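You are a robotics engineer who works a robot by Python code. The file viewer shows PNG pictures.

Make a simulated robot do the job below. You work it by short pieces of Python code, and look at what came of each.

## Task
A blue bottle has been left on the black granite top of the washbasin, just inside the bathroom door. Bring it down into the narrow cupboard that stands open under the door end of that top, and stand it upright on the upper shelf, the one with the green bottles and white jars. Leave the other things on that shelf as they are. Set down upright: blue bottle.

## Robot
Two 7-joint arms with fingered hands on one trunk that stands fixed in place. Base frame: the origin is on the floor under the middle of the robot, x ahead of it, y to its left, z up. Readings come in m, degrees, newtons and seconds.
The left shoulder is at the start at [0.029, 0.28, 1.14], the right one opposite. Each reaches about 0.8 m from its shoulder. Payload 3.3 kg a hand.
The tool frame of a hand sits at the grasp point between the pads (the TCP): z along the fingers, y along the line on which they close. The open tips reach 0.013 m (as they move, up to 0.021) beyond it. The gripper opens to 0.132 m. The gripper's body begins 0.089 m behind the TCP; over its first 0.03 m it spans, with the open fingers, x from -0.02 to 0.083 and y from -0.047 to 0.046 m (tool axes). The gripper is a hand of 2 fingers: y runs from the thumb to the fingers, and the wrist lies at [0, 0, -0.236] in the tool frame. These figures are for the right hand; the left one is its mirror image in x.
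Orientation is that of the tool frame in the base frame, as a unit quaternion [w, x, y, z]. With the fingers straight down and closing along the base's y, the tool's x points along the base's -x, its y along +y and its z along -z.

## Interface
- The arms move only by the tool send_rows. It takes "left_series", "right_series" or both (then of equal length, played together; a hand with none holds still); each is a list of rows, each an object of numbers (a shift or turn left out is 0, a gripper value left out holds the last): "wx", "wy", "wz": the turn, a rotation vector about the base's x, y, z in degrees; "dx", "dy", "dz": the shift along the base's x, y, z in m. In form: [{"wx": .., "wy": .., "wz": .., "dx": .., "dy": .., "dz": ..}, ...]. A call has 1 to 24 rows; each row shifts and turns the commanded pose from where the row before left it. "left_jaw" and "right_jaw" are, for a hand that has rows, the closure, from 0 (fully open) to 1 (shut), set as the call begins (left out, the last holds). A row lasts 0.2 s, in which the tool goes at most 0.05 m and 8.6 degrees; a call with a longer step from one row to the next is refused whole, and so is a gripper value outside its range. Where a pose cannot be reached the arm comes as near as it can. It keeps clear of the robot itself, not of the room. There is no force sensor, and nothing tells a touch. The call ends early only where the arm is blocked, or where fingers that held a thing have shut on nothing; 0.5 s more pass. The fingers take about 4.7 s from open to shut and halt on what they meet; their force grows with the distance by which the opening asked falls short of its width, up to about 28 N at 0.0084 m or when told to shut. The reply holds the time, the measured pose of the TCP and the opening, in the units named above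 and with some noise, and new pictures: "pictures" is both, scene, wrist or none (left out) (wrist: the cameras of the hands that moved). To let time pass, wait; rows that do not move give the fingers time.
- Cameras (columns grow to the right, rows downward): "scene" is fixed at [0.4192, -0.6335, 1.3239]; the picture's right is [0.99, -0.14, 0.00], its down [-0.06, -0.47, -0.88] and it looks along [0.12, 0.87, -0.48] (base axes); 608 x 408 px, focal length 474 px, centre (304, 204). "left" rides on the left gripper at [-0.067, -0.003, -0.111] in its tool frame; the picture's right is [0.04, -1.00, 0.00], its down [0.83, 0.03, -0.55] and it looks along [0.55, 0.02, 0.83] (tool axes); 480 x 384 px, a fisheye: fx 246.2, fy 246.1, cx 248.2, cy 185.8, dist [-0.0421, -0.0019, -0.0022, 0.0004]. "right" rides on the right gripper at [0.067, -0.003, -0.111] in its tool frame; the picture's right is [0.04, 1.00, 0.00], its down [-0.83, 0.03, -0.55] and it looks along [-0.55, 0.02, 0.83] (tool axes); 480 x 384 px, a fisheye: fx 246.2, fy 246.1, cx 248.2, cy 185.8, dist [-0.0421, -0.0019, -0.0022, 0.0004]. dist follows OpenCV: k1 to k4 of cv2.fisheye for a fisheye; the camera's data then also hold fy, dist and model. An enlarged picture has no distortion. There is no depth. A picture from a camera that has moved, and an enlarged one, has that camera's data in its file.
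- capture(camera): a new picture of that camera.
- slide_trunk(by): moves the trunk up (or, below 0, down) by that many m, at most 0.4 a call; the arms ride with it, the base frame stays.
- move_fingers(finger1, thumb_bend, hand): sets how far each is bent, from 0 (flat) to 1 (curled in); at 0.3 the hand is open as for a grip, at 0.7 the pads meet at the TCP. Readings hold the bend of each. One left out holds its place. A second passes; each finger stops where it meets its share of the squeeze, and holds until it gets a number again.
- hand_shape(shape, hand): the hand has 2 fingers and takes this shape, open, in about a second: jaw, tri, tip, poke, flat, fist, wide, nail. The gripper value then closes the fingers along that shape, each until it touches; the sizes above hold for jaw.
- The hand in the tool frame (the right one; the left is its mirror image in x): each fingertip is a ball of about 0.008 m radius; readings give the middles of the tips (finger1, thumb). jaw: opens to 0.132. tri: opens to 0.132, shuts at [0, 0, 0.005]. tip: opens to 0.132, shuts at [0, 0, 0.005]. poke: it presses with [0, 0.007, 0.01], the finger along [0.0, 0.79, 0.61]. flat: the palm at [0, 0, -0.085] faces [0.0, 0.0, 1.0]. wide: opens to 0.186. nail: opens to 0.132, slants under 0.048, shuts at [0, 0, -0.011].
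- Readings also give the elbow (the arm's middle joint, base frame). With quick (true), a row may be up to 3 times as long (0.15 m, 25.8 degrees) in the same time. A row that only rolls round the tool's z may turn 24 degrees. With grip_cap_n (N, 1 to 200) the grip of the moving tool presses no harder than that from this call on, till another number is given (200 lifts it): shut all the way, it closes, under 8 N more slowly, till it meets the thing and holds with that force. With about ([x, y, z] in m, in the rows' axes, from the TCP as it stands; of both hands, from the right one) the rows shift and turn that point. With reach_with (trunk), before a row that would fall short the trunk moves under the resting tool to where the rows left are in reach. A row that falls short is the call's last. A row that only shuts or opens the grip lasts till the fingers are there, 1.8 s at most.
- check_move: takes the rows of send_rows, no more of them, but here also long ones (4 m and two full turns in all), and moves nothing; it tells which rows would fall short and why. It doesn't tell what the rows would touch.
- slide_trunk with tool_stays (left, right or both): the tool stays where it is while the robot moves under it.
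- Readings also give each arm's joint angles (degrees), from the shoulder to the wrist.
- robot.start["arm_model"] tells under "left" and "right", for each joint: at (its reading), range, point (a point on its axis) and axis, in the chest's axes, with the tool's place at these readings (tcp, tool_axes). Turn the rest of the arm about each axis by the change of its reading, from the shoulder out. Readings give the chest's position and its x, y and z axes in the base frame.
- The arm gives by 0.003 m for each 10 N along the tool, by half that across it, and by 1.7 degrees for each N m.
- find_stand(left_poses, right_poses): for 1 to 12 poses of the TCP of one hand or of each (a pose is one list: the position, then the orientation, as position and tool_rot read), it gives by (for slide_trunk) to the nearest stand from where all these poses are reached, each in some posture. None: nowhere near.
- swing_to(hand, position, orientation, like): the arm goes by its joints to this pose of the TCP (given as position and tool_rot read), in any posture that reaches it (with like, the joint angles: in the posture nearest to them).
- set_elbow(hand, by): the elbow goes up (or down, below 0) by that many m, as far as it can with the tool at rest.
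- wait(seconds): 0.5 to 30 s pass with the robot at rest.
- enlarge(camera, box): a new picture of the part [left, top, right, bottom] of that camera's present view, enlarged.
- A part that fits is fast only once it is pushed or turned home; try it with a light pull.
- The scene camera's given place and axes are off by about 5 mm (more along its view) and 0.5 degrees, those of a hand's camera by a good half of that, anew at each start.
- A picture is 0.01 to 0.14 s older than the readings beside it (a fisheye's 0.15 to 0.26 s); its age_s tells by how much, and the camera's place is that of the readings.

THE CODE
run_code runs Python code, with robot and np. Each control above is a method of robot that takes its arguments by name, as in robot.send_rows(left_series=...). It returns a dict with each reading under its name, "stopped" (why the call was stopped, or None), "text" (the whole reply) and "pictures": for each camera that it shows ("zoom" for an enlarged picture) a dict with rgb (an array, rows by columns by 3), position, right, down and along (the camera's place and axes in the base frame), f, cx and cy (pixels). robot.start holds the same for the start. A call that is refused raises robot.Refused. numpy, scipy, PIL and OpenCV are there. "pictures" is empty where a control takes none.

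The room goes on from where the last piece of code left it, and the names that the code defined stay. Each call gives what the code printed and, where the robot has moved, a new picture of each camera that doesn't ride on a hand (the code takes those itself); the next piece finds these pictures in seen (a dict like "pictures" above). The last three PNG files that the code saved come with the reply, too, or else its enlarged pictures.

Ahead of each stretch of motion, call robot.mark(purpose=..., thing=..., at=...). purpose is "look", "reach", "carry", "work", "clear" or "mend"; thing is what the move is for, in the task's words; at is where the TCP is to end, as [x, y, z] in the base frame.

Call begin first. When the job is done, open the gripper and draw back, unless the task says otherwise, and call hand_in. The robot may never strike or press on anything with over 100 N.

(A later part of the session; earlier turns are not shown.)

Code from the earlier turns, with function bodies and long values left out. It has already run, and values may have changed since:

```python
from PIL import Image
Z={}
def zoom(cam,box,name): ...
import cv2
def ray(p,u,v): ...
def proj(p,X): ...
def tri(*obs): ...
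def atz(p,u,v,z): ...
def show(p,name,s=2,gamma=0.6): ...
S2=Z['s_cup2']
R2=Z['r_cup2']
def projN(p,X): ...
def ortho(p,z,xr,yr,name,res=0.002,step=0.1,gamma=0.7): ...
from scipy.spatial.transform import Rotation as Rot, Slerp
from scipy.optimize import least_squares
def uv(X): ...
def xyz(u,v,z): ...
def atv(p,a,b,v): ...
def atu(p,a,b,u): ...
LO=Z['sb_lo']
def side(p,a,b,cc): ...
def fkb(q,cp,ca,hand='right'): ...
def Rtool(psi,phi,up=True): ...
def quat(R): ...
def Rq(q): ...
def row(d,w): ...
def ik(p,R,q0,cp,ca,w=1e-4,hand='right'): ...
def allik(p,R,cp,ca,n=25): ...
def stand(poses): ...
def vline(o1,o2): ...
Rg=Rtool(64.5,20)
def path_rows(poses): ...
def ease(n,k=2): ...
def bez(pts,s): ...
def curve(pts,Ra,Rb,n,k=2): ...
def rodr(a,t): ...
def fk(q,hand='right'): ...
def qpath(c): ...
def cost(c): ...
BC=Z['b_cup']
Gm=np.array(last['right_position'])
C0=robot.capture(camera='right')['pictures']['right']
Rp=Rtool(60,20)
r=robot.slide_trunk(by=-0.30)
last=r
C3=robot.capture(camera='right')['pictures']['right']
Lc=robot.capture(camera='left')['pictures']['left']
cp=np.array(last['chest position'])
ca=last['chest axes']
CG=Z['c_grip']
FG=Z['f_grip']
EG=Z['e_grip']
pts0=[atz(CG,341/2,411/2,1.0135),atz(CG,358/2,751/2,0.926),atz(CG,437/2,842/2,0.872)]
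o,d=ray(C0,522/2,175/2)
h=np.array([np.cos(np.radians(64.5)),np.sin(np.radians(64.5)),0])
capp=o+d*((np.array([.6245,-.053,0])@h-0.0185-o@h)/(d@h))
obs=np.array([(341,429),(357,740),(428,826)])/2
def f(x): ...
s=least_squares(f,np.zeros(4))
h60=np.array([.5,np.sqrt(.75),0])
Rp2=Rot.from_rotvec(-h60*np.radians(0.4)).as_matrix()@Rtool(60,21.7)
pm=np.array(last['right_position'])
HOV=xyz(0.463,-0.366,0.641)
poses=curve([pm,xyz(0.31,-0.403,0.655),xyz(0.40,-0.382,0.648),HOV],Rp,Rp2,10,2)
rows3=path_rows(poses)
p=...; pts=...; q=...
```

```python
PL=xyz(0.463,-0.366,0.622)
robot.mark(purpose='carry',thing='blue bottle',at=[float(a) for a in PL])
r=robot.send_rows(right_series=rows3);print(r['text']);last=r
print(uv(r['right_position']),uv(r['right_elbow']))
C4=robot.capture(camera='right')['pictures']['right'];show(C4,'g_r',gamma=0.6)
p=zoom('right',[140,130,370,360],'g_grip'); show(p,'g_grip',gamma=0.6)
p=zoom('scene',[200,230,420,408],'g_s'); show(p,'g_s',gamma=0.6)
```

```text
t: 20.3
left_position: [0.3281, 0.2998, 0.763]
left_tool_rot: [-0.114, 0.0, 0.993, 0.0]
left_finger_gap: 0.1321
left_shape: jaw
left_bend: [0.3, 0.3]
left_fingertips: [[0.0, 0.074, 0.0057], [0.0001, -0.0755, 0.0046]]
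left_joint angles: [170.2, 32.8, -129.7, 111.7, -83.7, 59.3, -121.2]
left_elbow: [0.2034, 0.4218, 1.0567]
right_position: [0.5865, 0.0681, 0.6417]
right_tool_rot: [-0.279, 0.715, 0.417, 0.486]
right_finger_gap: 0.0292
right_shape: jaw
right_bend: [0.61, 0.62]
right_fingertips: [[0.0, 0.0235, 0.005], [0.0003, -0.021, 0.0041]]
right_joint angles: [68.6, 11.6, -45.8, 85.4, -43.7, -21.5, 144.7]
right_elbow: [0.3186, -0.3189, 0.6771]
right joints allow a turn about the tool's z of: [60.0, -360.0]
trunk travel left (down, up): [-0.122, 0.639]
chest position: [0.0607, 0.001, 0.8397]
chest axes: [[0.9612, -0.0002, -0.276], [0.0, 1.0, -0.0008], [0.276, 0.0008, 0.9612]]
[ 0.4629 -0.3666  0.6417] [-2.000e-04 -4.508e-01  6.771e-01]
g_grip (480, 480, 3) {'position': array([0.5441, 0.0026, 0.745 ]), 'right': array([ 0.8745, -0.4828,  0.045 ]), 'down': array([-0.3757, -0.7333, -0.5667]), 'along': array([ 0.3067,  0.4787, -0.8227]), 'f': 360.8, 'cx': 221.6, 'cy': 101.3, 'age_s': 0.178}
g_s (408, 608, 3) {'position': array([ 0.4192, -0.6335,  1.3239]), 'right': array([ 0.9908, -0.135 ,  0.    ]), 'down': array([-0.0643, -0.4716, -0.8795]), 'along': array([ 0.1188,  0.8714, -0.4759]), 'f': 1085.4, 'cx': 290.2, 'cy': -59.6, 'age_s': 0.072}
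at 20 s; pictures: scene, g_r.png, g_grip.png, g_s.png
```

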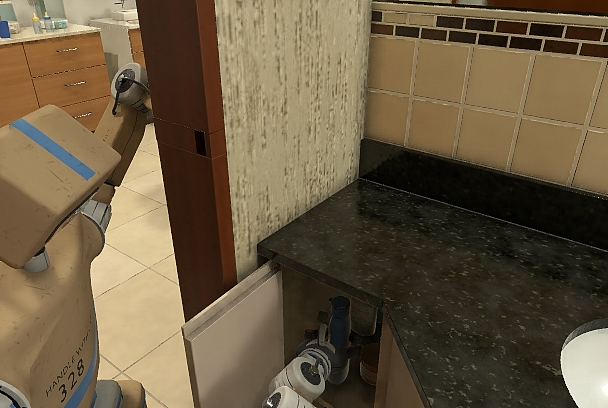

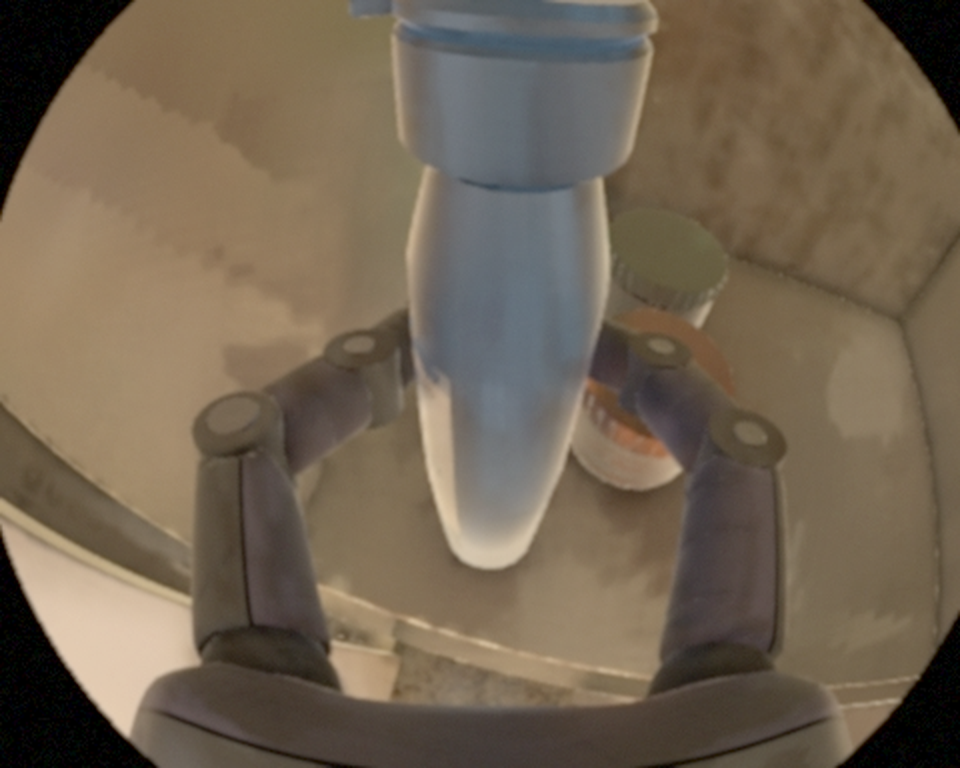

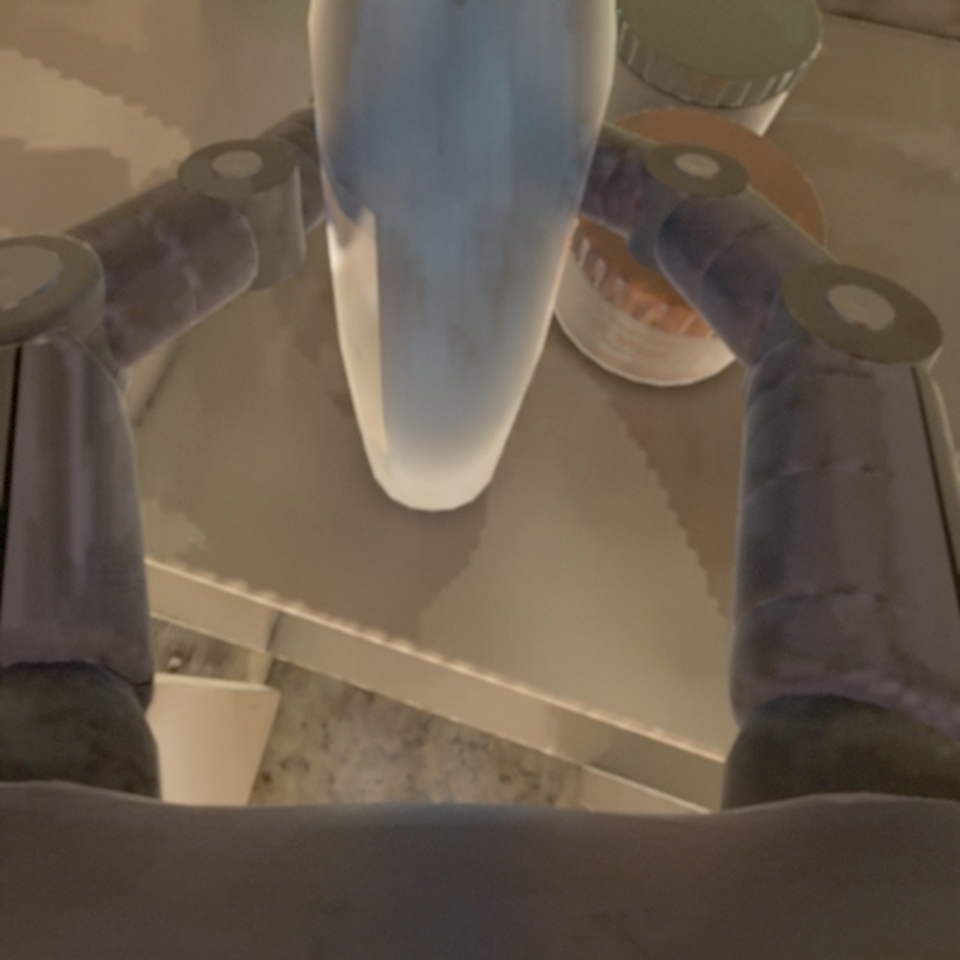

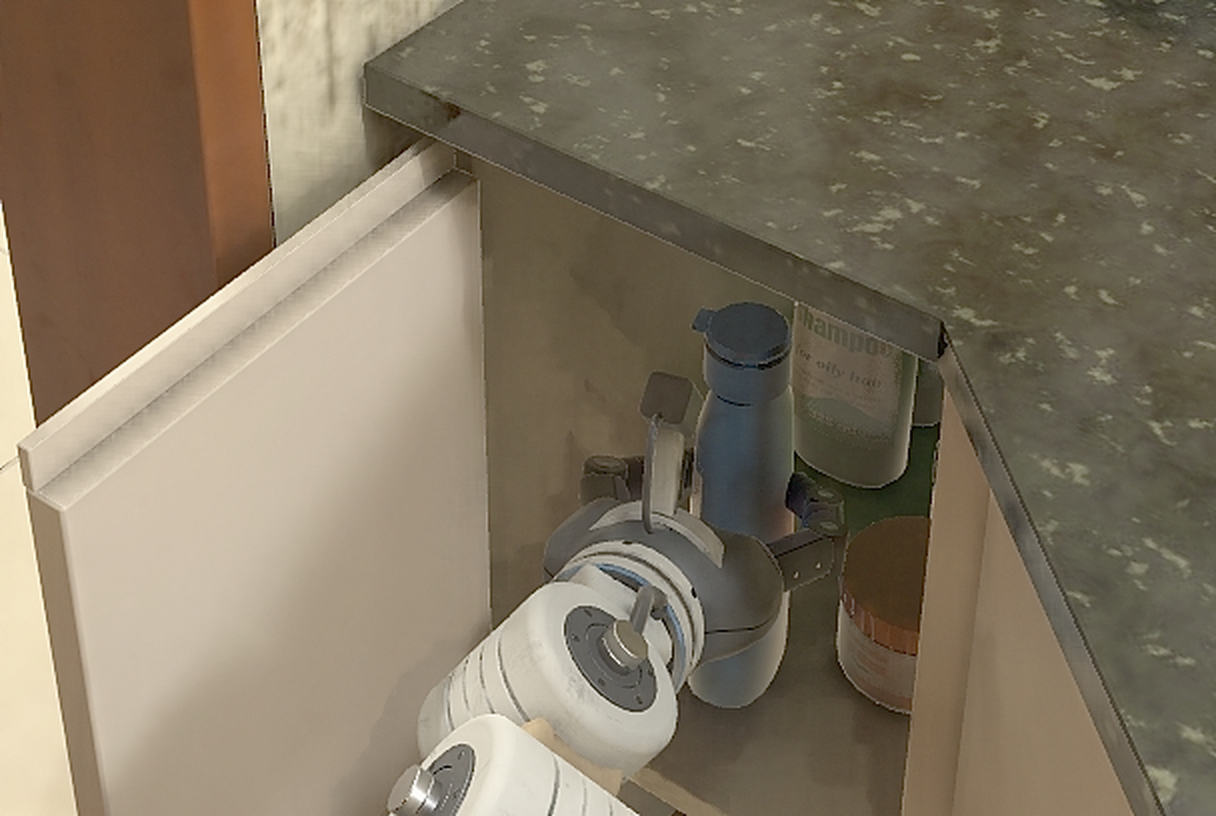

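```python
GG=Z['g_grip'];GS=Z['g_s']
def circ(Pn):
    Pn=np.array(Pn)[:,:2];A_=np.c_[2*Pn,np.ones(len(Pn))];x=np.linalg.lstsq(A_,(Pn**2).sum(1),rcond=None)[0];return x[:2],np.sqrt(x[2]+x[:2]@x[:2])
for z in (0.495,0.5,0.505,0.51,0.515):
    c_,r_=circ([uv(atz(GG,a/2,b/2,z)) for a,b in [(556,316),(580,351),(620,377),(665,386),(705,379),(735,360)]])
    dist=lambda p,a,b: round(np.linalg.norm(uv(atz(p,a/2,b/2,z))[:2]-c_)-r_,4)
    print(z,'edge',[float(uv(atz(GG,a/2,b/2,z))[0]) for a,b in [(150,563),(440,662),(722,759)]],'F',uv(atz(FG,636/2,412/2,z))[0],'jar',c_.round(4),round(r_,4),'F',dist(FG,692,198),'S',dist(S2,725,697),dist(S2,770,713),'R',dist(R2,310,615),dist(R2,355,597))
pm=np.array(last['right_position']);Rm=Rq(last['right_tool_rot'])
print('cap seen by scene',atu(GS,752/2,326/2,0.4635),'expected z',pm[2]+1.078-0.9866)
print('tool pitch',np.degrees(np.arcsin(-Rm[2,2])),'roll',np.degrees(np.arcsin(Rm[2,1])))
p=zoom('right',[160,110,350,300],'h_grip'); show(p,'h_grip',gamma=0.6)
p=zoom('scene',[300,290,390,400],'h_s'); show(p,'h_s',gamma=0.5)
```

```text
0.495 edge [0.398, 0.3982, 0.3982] F 0.4149 jar [ 0.5411 -0.4346] 0.0404 F -0.0174 S 0.003 -0.0064 R -0.0012 0.0061
0.5 edge [0.3977, 0.398, 0.398] F 0.4113 jar [ 0.5379 -0.4336] 0.0396 F -0.0144 S 0.0033 -0.0044 R -0.0013 0.0059
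0.505 edge [0.3975, 0.3977, 0.3977] F 0.4076 jar [ 0.5348 -0.4325] 0.0387 F -0.0114 S 0.0038 -0.0022 R -0.0013 0.0056
0.51 edge [0.3973, 0.3975, 0.3975] F 0.4041 jar [ 0.532  -0.4315] 0.0381 F -0.0085 S 0.0046 0.0002 R -0.0012 0.0054
0.515 edge [0.3971, 0.3973, 0.3973] F 0.4004 jar [ 0.5288 -0.4304] 0.0373 F -0.0053 S 0.0056 0.0028 R -0.0012 0.0052
cap seen by scene [0.58796973 0.06751826 0.72173604] expected z 0.7331
tool pitch 21.801510425686416 roll 0.3643691863755407
h_grip (480, 480, 3) {'position': array([0.5441, 0.0026, 0.745 ]), 'right': array([ 0.8745, -0.4828,  0.045 ]), 'down': array([-0.3757, -0.7333, -0.5667]), 'along': array([ 0.3067,  0.4787, -0.8227]), 'f': 532.5, 'cx': 220.3, 'cy': 185.5, 'age_s': 0.178}
h_s (408, 608, 3) {'position': array([ 0.4192, -0.6335,  1.3239]), 'right': array([ 0.9908, -0.135 ,  0.    ]), 'down': array([-0.0643, -0.4716, -0.8795]), 'along': array([ 0.1188,  0.8714, -0.4759]), 'f': 1756.3, 'cx': 151.9, 'cy': -319.0, 'age_s': 0.072}
at 20 s; pictures: h_grip.png, h_s.png
```

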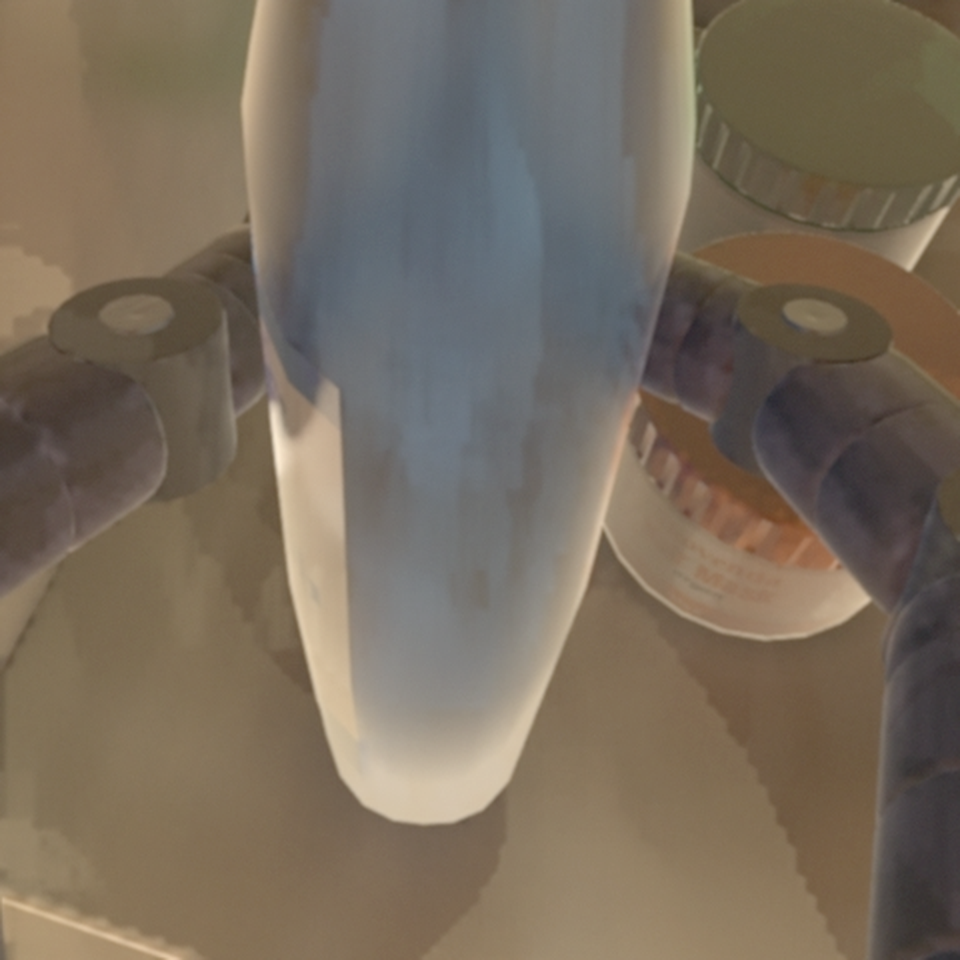

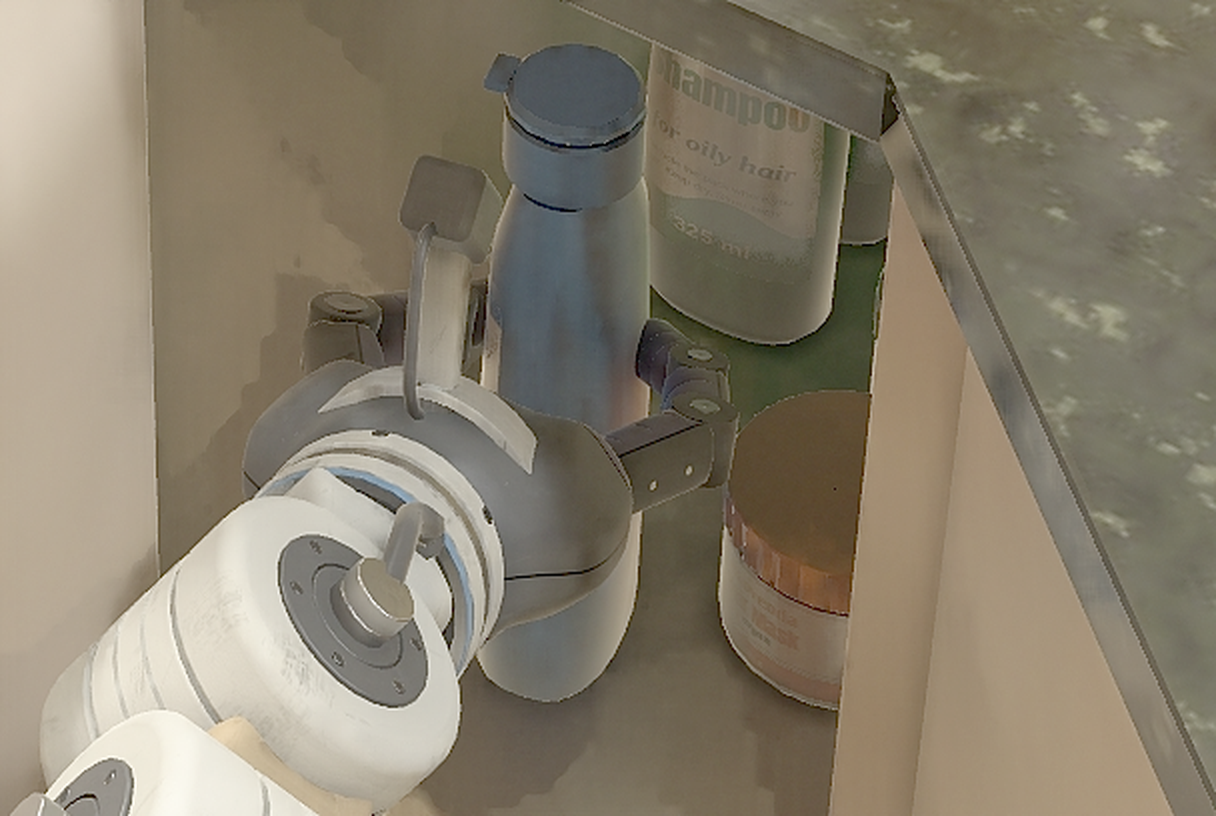

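```python
PL=xyz(0.463,-0.366,0.635)
robot.mark(purpose='carry',thing='blue bottle',at=[float(a) for a in PL])
r=robot.send_rows(right_series=[row([0,0,-d],[0,0,0]) for d in (0.003,0.0025,0.002)]);print(r['text']);last=r
p=zoom('right',[160,110,350,300],'i_grip'); show(p,'i_grip',gamma=0.6)
p=zoom('scene',[300,290,390,400],'i_s'); show(p,'i_s',gamma=0.5)
def shift(a,b,box,m=20):
    l,t,r_,bt=[int(v/2) for v in box]
    g=lambda p:cv2.GaussianBlur(cv2.cvtColor(p['rgb'],cv2.COLOR_RGB2GRAY).astype(np.float32),(0,0),0.8)
    T=g(a)[t:bt,l:r_];I=cv2.copyMakeBorder(g(b),m,m,m,m,cv2.BORDER_REPLICATE)[t:bt+2*m,l:r_+2*m]
    M=cv2.resize(cv2.matchTemplate(I,T,cv2.TM_CCOEFF_NORMED),None,fx=9,fy=9,interpolation=cv2.INTER_CUBIC);_,mx,_,loc=cv2.minMaxLoc(M)
    return ((np.array(loc)-4)/9-m).round(2),round(mx,3)
print('scene cap',shift(Z['h_s'],Z['i_s'],[485,45,640,200]),'base',shift(Z['h_s'],Z['i_s'],[500,650,625,715]),'cam',shift(Z['h_s'],Z['i_s'],[395,150,480,250]),'wrist',shift(Z['h_s'],Z['i_s'],[270,530,440,710]),'knuckle',shift(Z['h_s'],Z['i_s'],[660,390,725,500]))
print('hand: base',shift(Z['h_grip'],Z['i_grip'],[330,760,520,850]),'label',shift(Z['h_grip'],Z['i_grip'],[275,330,370,460]))
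```

```text
t: 21.2
left_position: [0.3281, 0.2998, 0.7629]
left_tool_rot: [-0.114, 0.0, 0.993, 0.0]
left_finger_gap: 0.1321
left_shape: jaw
left_bend: [0.3, 0.3]
left_fingertips: [[0.0, 0.074, 0.0057], [0.0001, -0.0755, 0.0046]]
left_joint angles: [170.2, 32.8, -129.7, 111.7, -83.7, 59.3, -121.1]
left_elbow: [0.2034, 0.4218, 1.0567]
right_position: [0.5866, 0.069, 0.6324]
right_tool_rot: [-0.279, 0.715, 0.417, 0.486]
right_finger_gap: 0.0292
right_shape: jaw
right_bend: [0.61, 0.62]
right_fingertips: [[0.0, 0.0235, 0.005], [0.0003, -0.021, 0.0041]]
right_joint angles: [67.6, 11.6, -46.1, 84.8, -42.6, -21.0, 143.3]
right_elbow: [0.3146, -0.32, 0.6748]
right joints allow a turn about the tool's z of: [60.0, -360.0]
trunk travel left (down, up): [-0.122, 0.639]
chest position: [0.0607, 0.0009, 0.8397]
chest axes: [[0.9612, -0.0002, -0.276], [0.0, 1.0, -0.0008], [0.276, 0.0007, 0.9612]]
i_grip (480, 480, 3) {'position': array([0.5439, 0.0025, 0.7363]), 'right': array([ 0.8737, -0.4844,  0.0443]), 'down': array([-0.3769, -0.7318, -0.5677]), 'along': array([ 0.3075,  0.4793, -0.822 ]), 'f': 532.5, 'cx': 220.3, 'cy': 185.5, 'age_s': 0.18}
i_s (408, 608, 3) {'position': array([ 0.4192, -0.6335,  1.3239]), 'right': array([ 0.9908, -0.135 ,  0.    ]), 'down': array([-0.0643, -0.4716, -0.8795]), 'along': array([ 0.1188,  0.8714, -0.4759]), 'f': 1756.3, 'cx': 151.9, 'cy': -319.0, 'age_s': 0.107}
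scene cap (array([-0.67, 11.89]), 0.949) base (array([-1.22, 10.33]), 0.992) cam (array([-0.44, 13.11]), 0.967) wrist (array([ 1.22, 15.56]), 0.986) knuckle (array([-1.11, 11.56]), 0.934)
hand: base (array([ 0.11, -0.78]), 0.999) label (array([0.11, 0.33]), 1.0)
at 21 s; pictures: scene, i_grip.png, i_s.png
```

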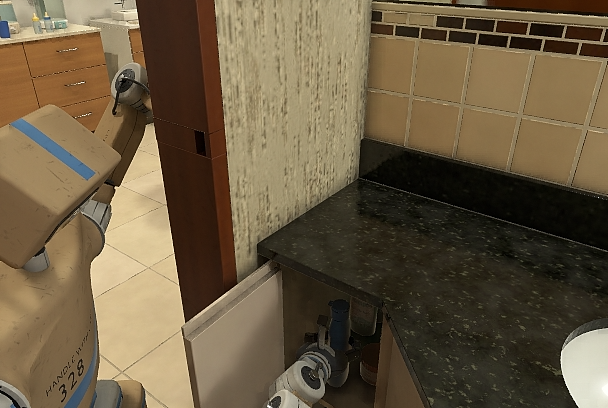

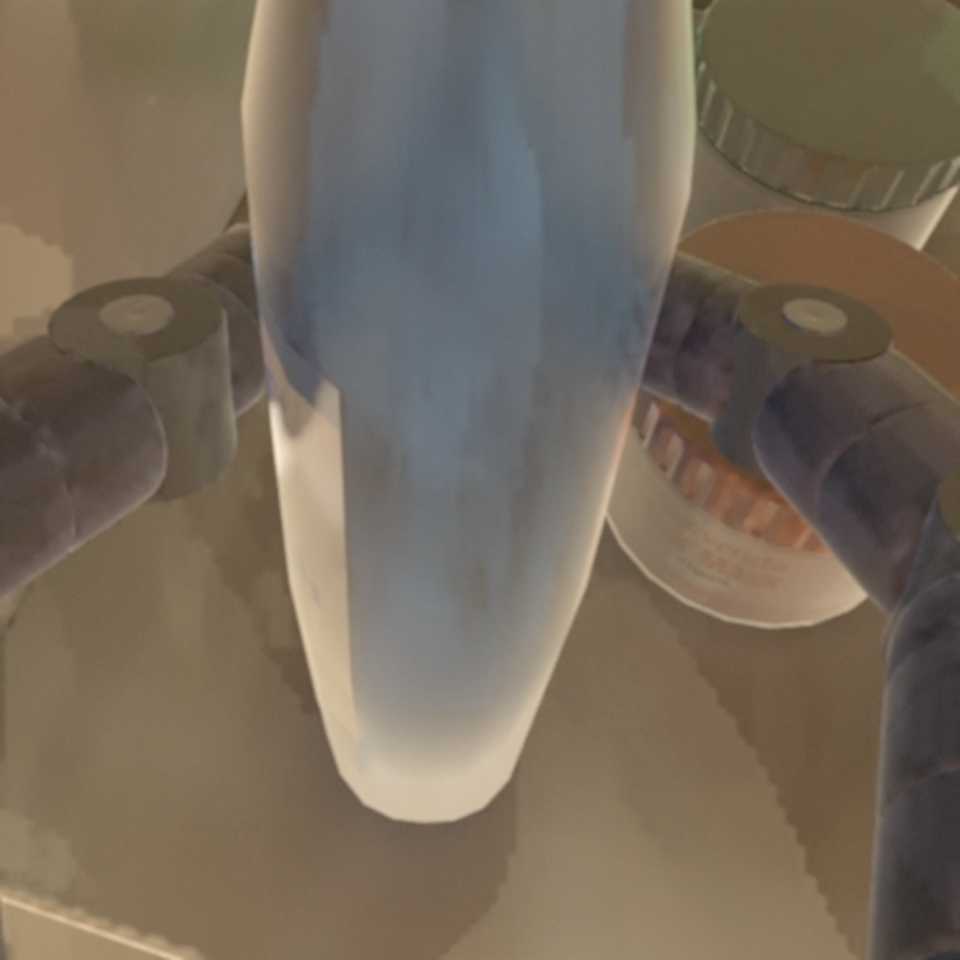

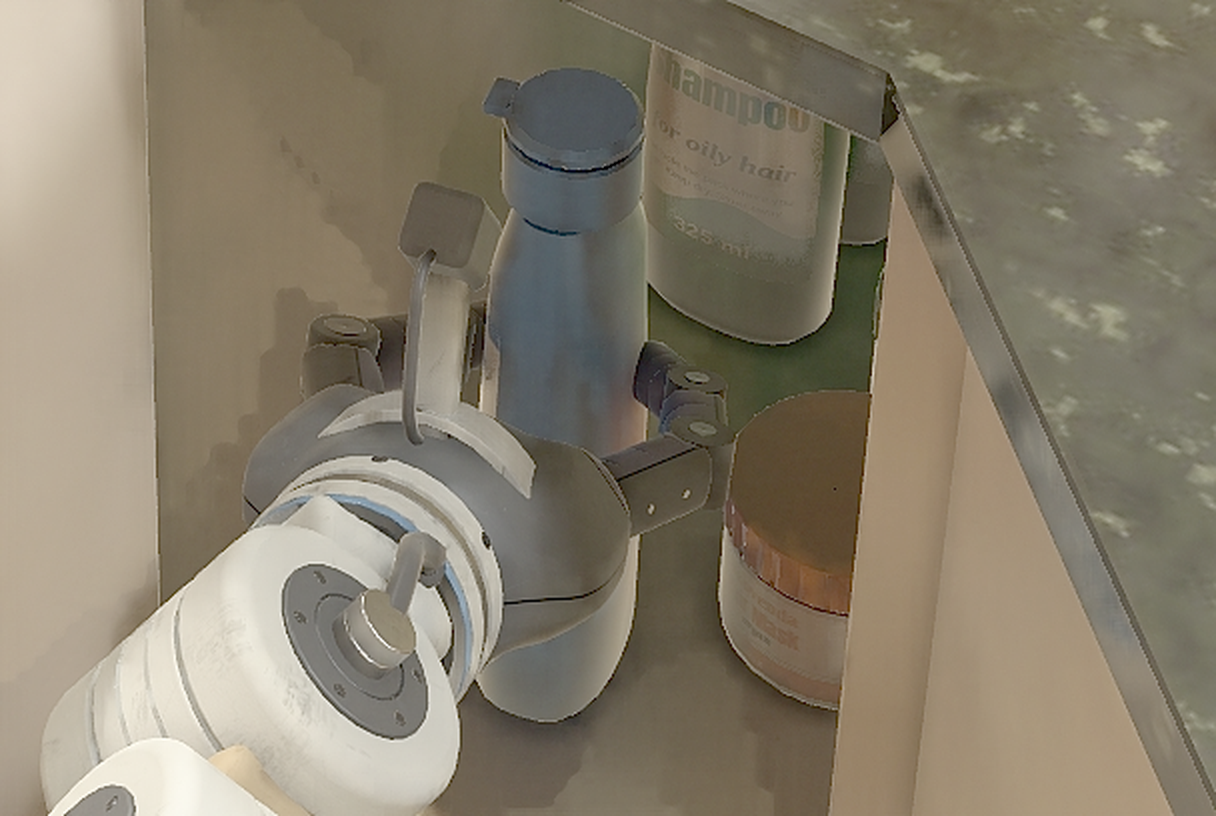

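```python
IG=Z['i_grip'];IS=Z['i_s']
zb=last['right_position'][2]-0.116
b=uv(atz(IG,428/2,823/2,zb));print('base end',b,'edge',uv(atz(IG,5/2,897/2,zb)),uv(atz(IG,190/2,957/2,zb)))
print('scene base',uv(atu(IS,545/2,722/2,b[0])))
print('scene edge',[uv(atu(S2,a/2,c/2,0.3975)) for a,c in [(371,683),(580,815)]],[uv(atu(GS,a/2,c/2,0.3975)) for a,c in [(640,771),(710,813)]])
print('ref on counter: hand',uv(atz(CG,437/2,842/2,0.871)),uv(atz(BC,730/2,149/2,0.871)),'scene',uv(atz(LO,550/2,712/2,0.871)))
p=zoom('scene',[300,350,390,408],'j_s'); show(p,'j_s',gamma=0.45)
```

```text
base end [ 0.432  -0.3774  0.5164] edge [ 0.3975 -0.3062  0.5164] [ 0.3979 -0.3426  0.5164]
scene base [ 0.432  -0.3854  0.5232]
scene edge [array([ 0.3975, -0.2847,  0.5097]), array([ 0.3975, -0.4027,  0.5085])] [array([ 0.3975, -0.3608,  0.5058]), array([ 0.3975, -0.3989,  0.5068])]
ref on counter: hand [ 0.3745 -0.4927  0.871 ] [ 0.3799 -0.4896  0.871 ] scene [ 0.3836 -0.4914  0.871 ]
j_s (408, 608, 3) {'position': array([ 0.4192, -0.6335,  1.3239]), 'right': array([ 0.9908, -0.135 ,  0.    ]), 'down': array([-0.0643, -0.4716, -0.8795]), 'along': array([ 0.1188,  0.8714, -0.4759]), 'f': 3198.9, 'cx': 27.0, 'cy': -970.1, 'age_s': 0.107}
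at 21 s; pictures: j_s.png
```

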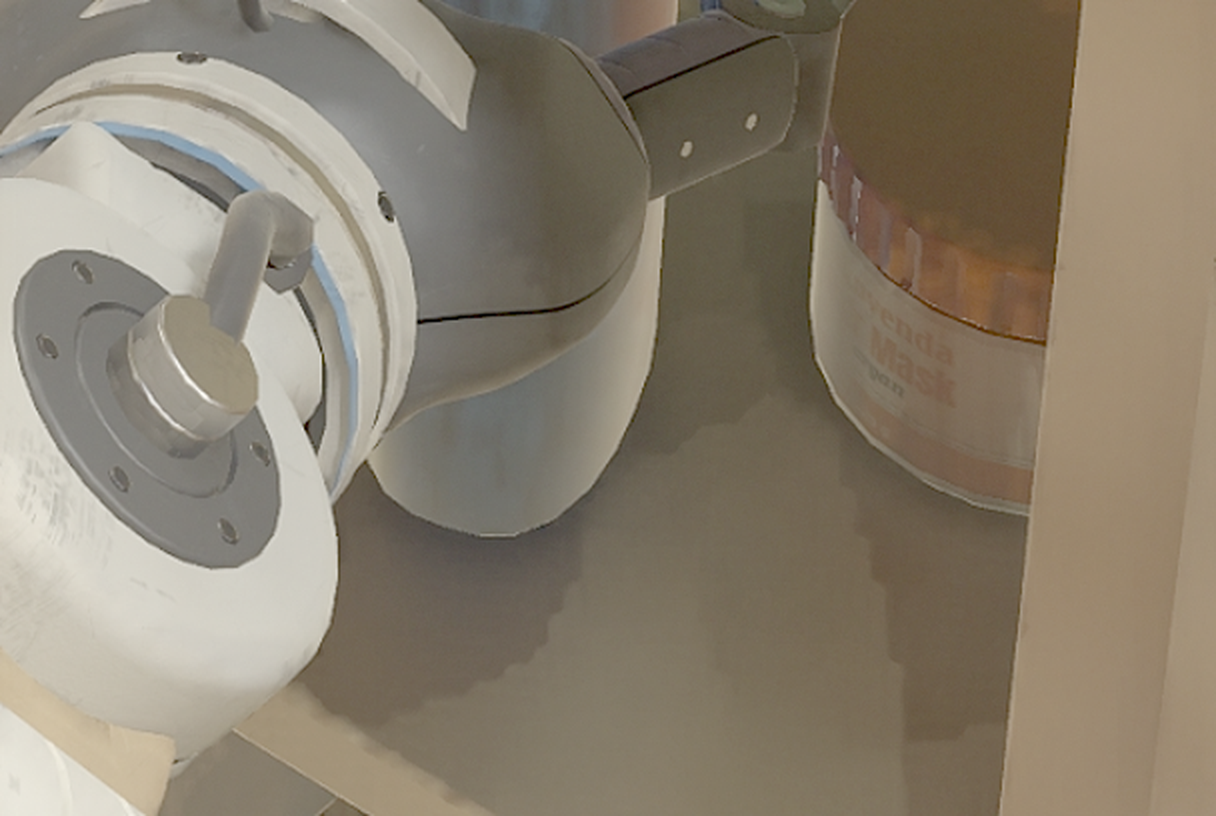

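```python
JS=Z['j_s']
print('F lower',[uv(atu(FG,a/2,c/2,0.3975)) for a,c in [(627,440),(728,464)]])
print('S lower',[uv(atu(JS,a/2,c/2,0.3975)) for a,c in [(236,732),(385,815)]],uv(atu(S2,371/2,703/2,0.3975)),uv(atu(S2,371/2,682/2,0.3975)))
print('E',[uv(atu(EG,a/2,c/2,0.3975)) for a,c in [(531,732),(645,764),(540,724)]])
ims=[]
for p,b in [(FG,(600,380,760,500)),(S2,(350,660,510,780)),(EG,(510,680,670,800)),(GG,(380,600,540,720))]:
    a=(255*(p['rgb']/255.)**0.6).astype(np.uint8);ims.append(np.array(Image.fromarray(a).crop([v//2 for v in b]).resize((640,480),Image.BICUBIC)))
Image.fromarray(np.vstack([np.hstack(ims[:2]),np.hstack(ims[2:])])).save('edges.png')
```

```text
F lower [array([ 0.3975, -0.4452,  0.5026]), array([ 0.3975, -0.4783,  0.5034])]
S lower [array([ 0.3975, -0.3622,  0.4959]), array([ 0.3975, -0.3899,  0.4982])] [ 0.3975 -0.2845  0.4961] [ 0.3975 -0.2847  0.5104]
E [array([ 0.3975, -0.4431,  0.5104]), array([ 0.3975, -0.5063,  0.512 ]), array([ 0.3975, -0.4463,  0.5267])]
at 21 s; pictures: edges.png
```

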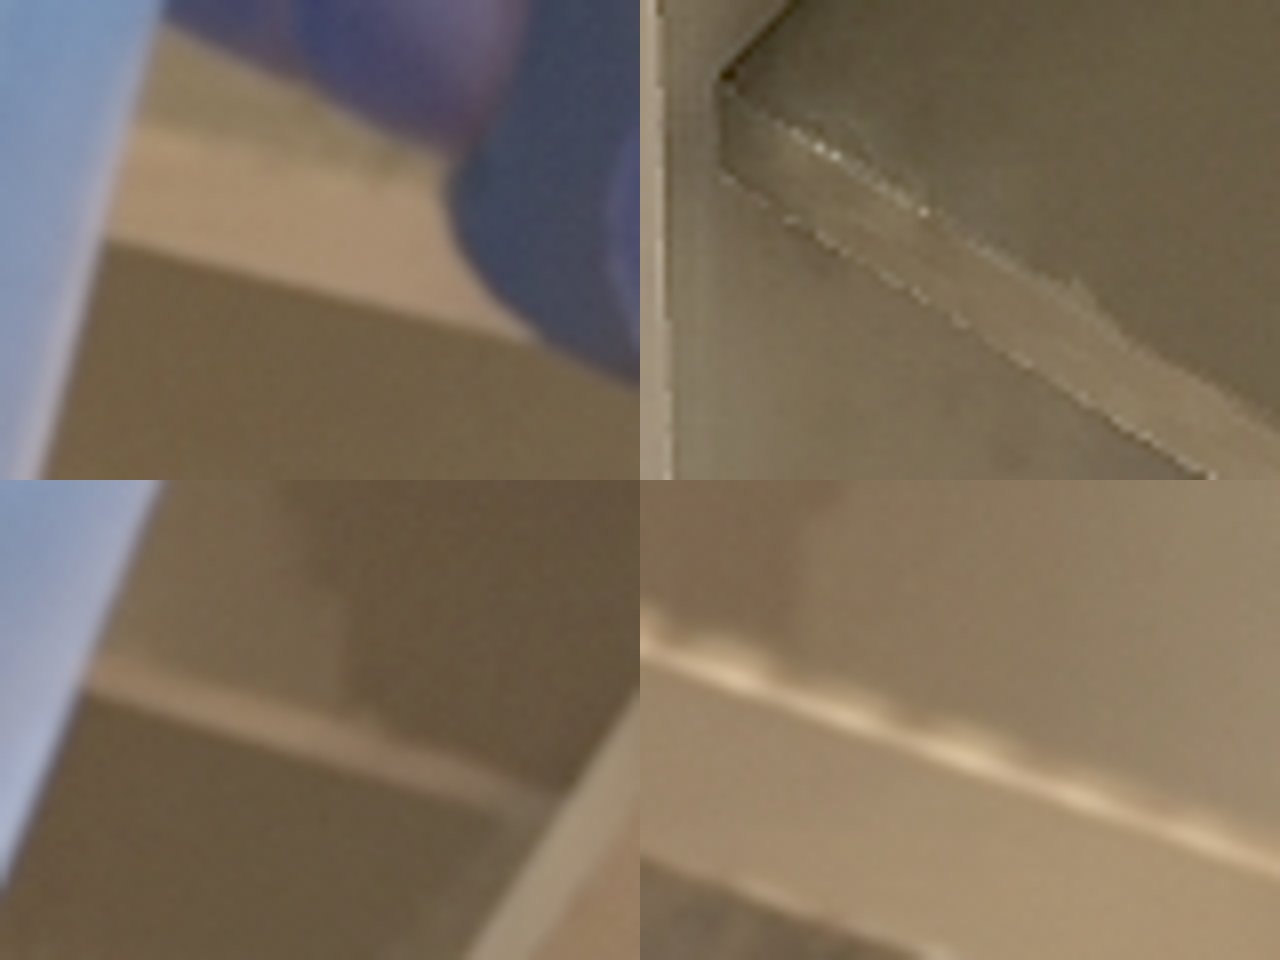

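```python
def down(ds,prev,new):
    global last
    robot.mark(purpose='carry',thing='blue bottle',at=[float(PL[0]),float(PL[1]),float(last['right_position'][2]-sum(ds))])
    r=robot.send_rows(right_series=[row([0,0,-d],[0,0,0]) for d in ds]);last=r
    print(r['right_position'],r['right_tool_rot'],r['right_finger_gap'],r['right_fingertips'],r['stopped'])
    p=zoom('right',[160,110,350,300],new+'_grip'); show(p,new+'_grip',gamma=0.6)
    p=zoom('scene',[300,290,390,400],new+'_s'); show(p,new+'_s',gamma=0.5)
    a,b=Z[prev+'_s'],Z[new+'_s']
    print('scene cap',shift(a,b,[485,70,640,225]),'base',shift(a,b,[500,670,625,735]),'cam',shift(a,b,[395,175,480,275]),'wrist',shift(a,b,[270,560,440,740]),'knuckle',shift(a,b,[660,410,720,520]))
    a,b=Z[prev+'_grip'],Z[new+'_grip']
    print('hand: base',shift(a,b,[330,760,520,850]),'label',shift(a,b,[275,330,370,460]))
down((0.002,0.002),'i','k')
```

```text
[0.5861, 0.0679, 0.628] [-0.279, 0.715, 0.417, 0.486] 0.0292 [[0.0, 0.0235, 0.005], [0.0003, -0.021, 0.0041]] None
k_grip (480, 480, 3) {'position': array([0.5447, 0.0029, 0.7316]), 'right': array([ 0.8743, -0.4835,  0.0434]), 'down': array([-0.3767, -0.7321, -0.5676]), 'along': array([ 0.3062,  0.4799, -0.8222]), 'f': 532.5, 'cx': 220.3, 'cy': 185.5, 'age_s': 0.181}
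k_s (408, 608, 3) {'position': array([ 0.4192, -0.6335,  1.3239]), 'right': array([ 0.9908, -0.135 ,  0.    ]), 'down': array([-0.0643, -0.4716, -0.8795]), 'along': array([ 0.1188,  0.8714, -0.4759]), 'f': 1756.3, 'cx': 151.9, 'cy': -319.0, 'age_s': 0.076}
scene cap (array([-0.56,  7.89]), 0.979) base (array([-0.33,  5.89]), 0.995) cam (array([-0.22,  8.22]), 0.988) wrist (array([0.44, 9.44]), 0.996) knuckle (array([-0.67,  7.22]), 0.967)
hand: base (array([0.11, 1.78]), 1.0) label (array([ 0.22, -0.33]), 0.999)
at 22 s; pictures: scene, k_grip.png, k_s.png
```

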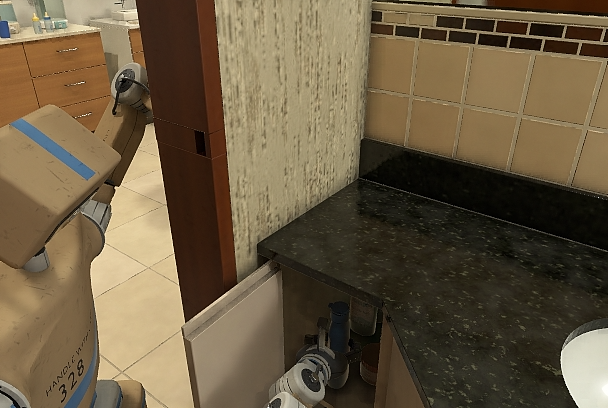

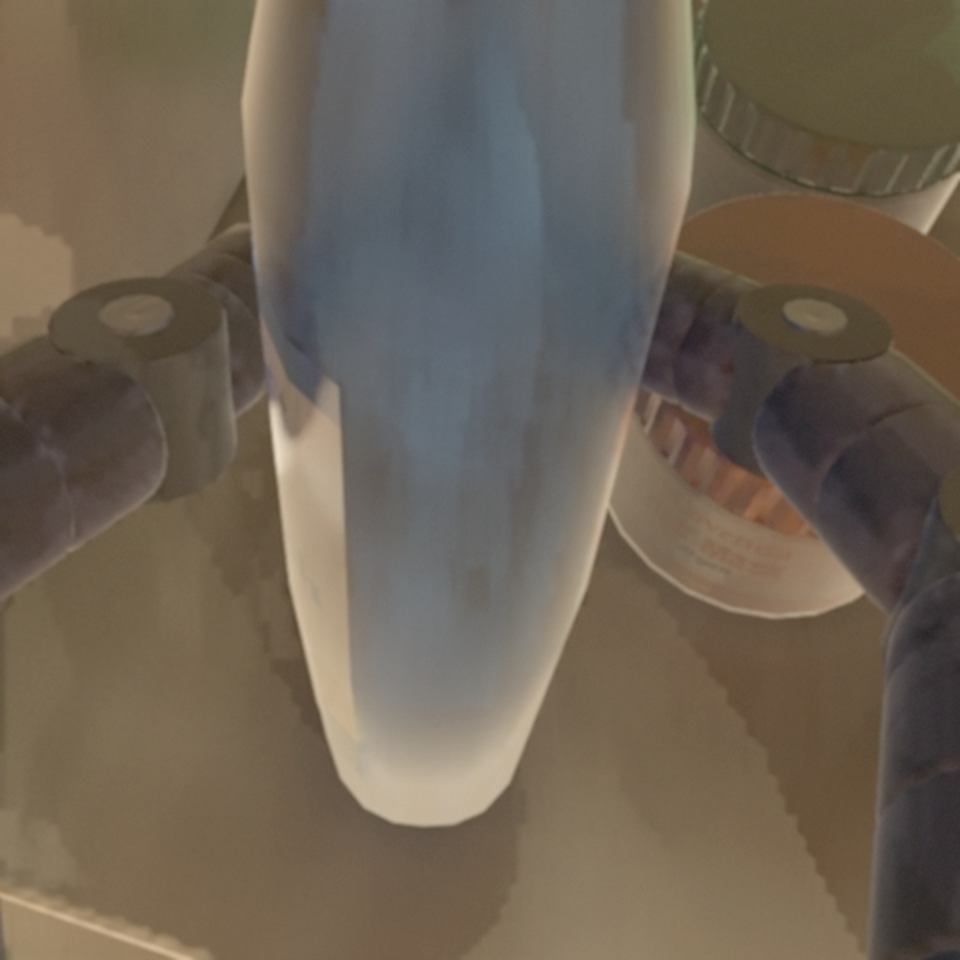

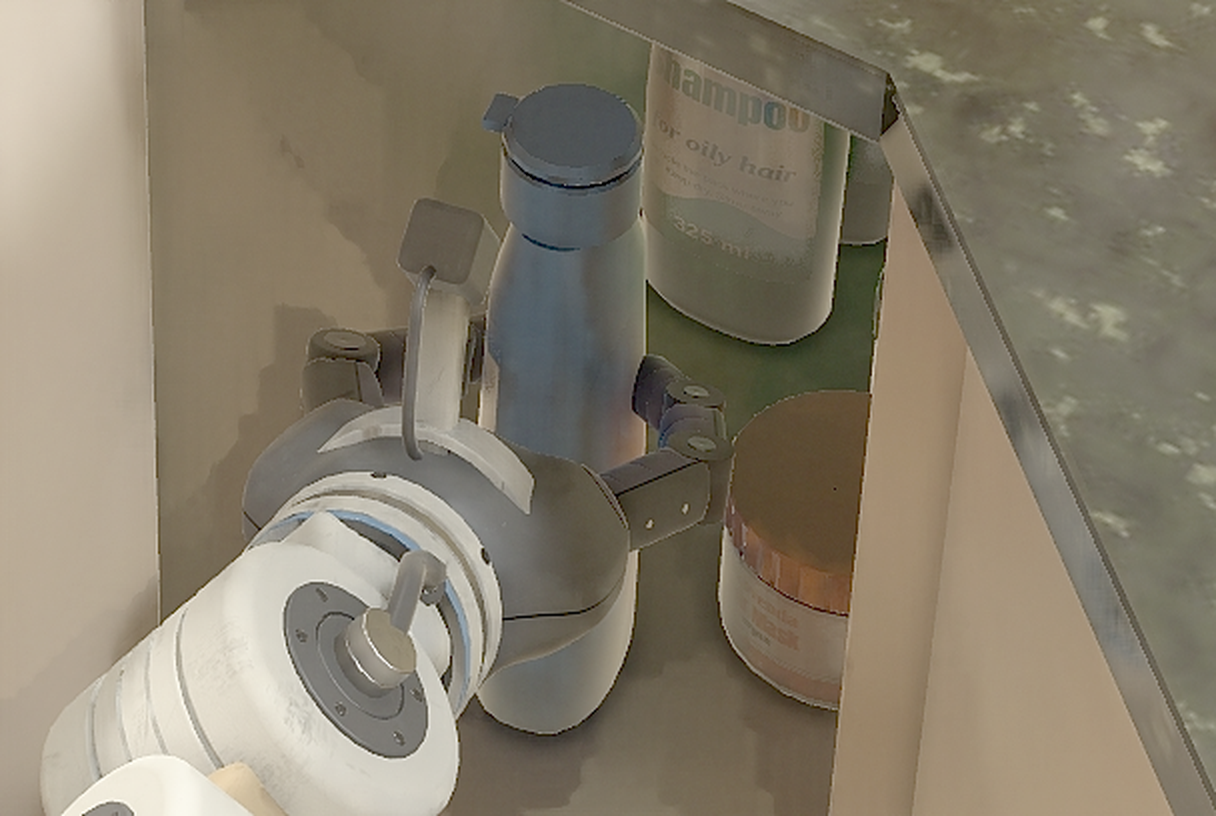

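```python
down((0.002,0.002),'k','l')
```

```text
[0.5853, 0.0682, 0.6249] [-0.279, 0.715, 0.417, 0.486] 0.0292 [[0.0, 0.0235, 0.005], [0.0003, -0.021, 0.0041]] None
l_grip (480, 480, 3) {'position': array([0.5435, 0.0034, 0.7285]), 'right': array([ 0.8734, -0.485 ,  0.0459]), 'down': array([-0.376 , -0.7309, -0.5695]), 'along': array([ 0.3097,  0.4802, -0.8207]), 'f': 532.5, 'cx': 220.3, 'cy': 185.5, 'age_s': 0.167}
l_s (408, 608, 3) {'position': array([ 0.4192, -0.6335,  1.3239]), 'right': array([ 0.9908, -0.135 ,  0.    ]), 'down': array([-0.0643, -0.4716, -0.8795]), 'along': array([ 0.1188,  0.8714, -0.4759]), 'f': 1756.3, 'cx': 151.9, 'cy': -319.0, 'age_s': 0.127}
scene cap (array([-2.11,  2.22]), 0.954) base (array([-2.56,  3.56]), 1.0) cam (array([-3.11,  4.78]), 0.957) wrist (array([-2.78,  6.22]), 0.996) knuckle (array([-2.78,  3.67]), 0.934)
hand: base (array([0.11, 1.56]), 1.001) label (array([ 0.33, -0.22]), 0.999)
at 23 s; pictures: scene, l_grip.png, l_s.png
```

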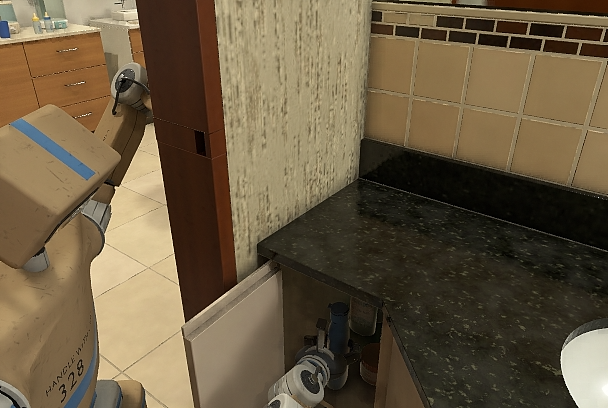

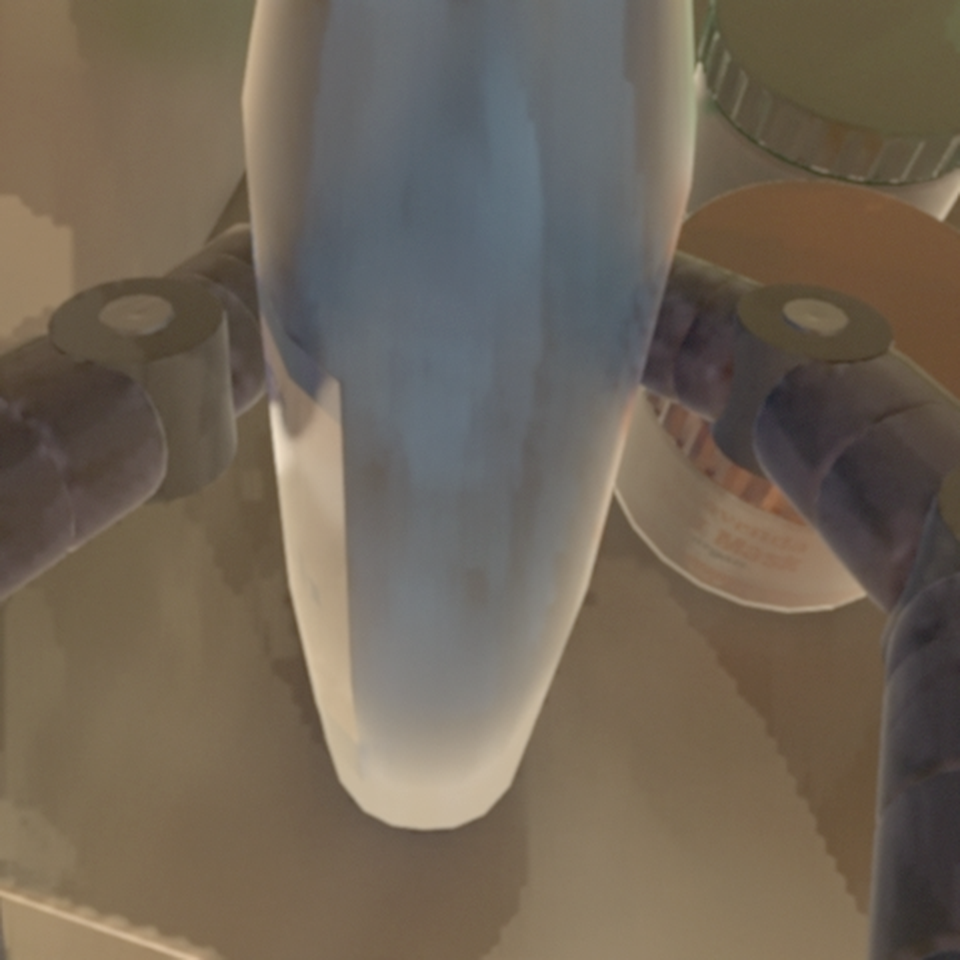

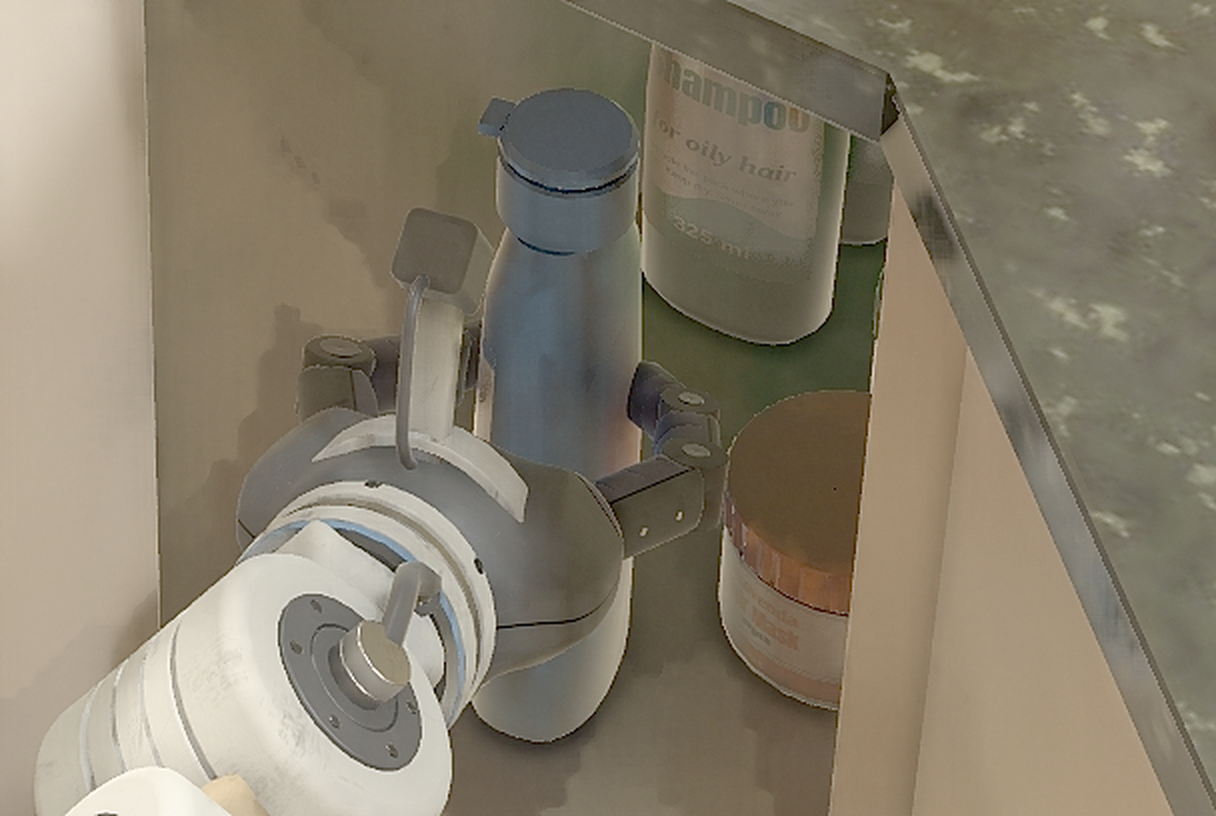

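```python
down((0.0015,0.0015),'l','m')
```

```text
[0.5854, 0.0681, 0.6244] [-0.279, 0.714, 0.416, 0.488] 0.0292 [[0.0, 0.0235, 0.005], [0.0003, -0.021, 0.0041]] None
m_grip (480, 480, 3) {'position': array([0.5432, 0.003 , 0.7266]), 'right': array([ 0.8735, -0.4846,  0.0472]), 'down': array([-0.3742, -0.7303, -0.5716]), 'along': array([ 0.3115,  0.4816, -0.8192]), 'f': 532.5, 'cx': 220.3, 'cy': 185.5, 'age_s': 0.185}
m_s (408, 608, 3) {'position': array([ 0.4192, -0.6335,  1.3239]), 'right': array([ 0.9908, -0.135 ,  0.    ]), 'down': array([-0.0643, -0.4716, -0.8795]), 'along': array([ 0.1188,  0.8714, -0.4759]), 'f': 1756.3, 'cx': 151.9, 'cy': -319.0, 'age_s': 0.079}
scene cap (array([1.22, 0.56]), 0.959) base (array([-0.33,  0.56]), 1.001) cam (array([0.44, 1.44]), 0.988) wrist (array([0.67, 2.33]), 0.998) knuckle (array([0.56, 1.  ]), 0.97)
hand: base (array([-0.67, -0.33]), 1.001) label (array([ 0.44, -0.33]), 1.0)
at 23 s; pictures: scene, m_grip.png, m_s.png
```

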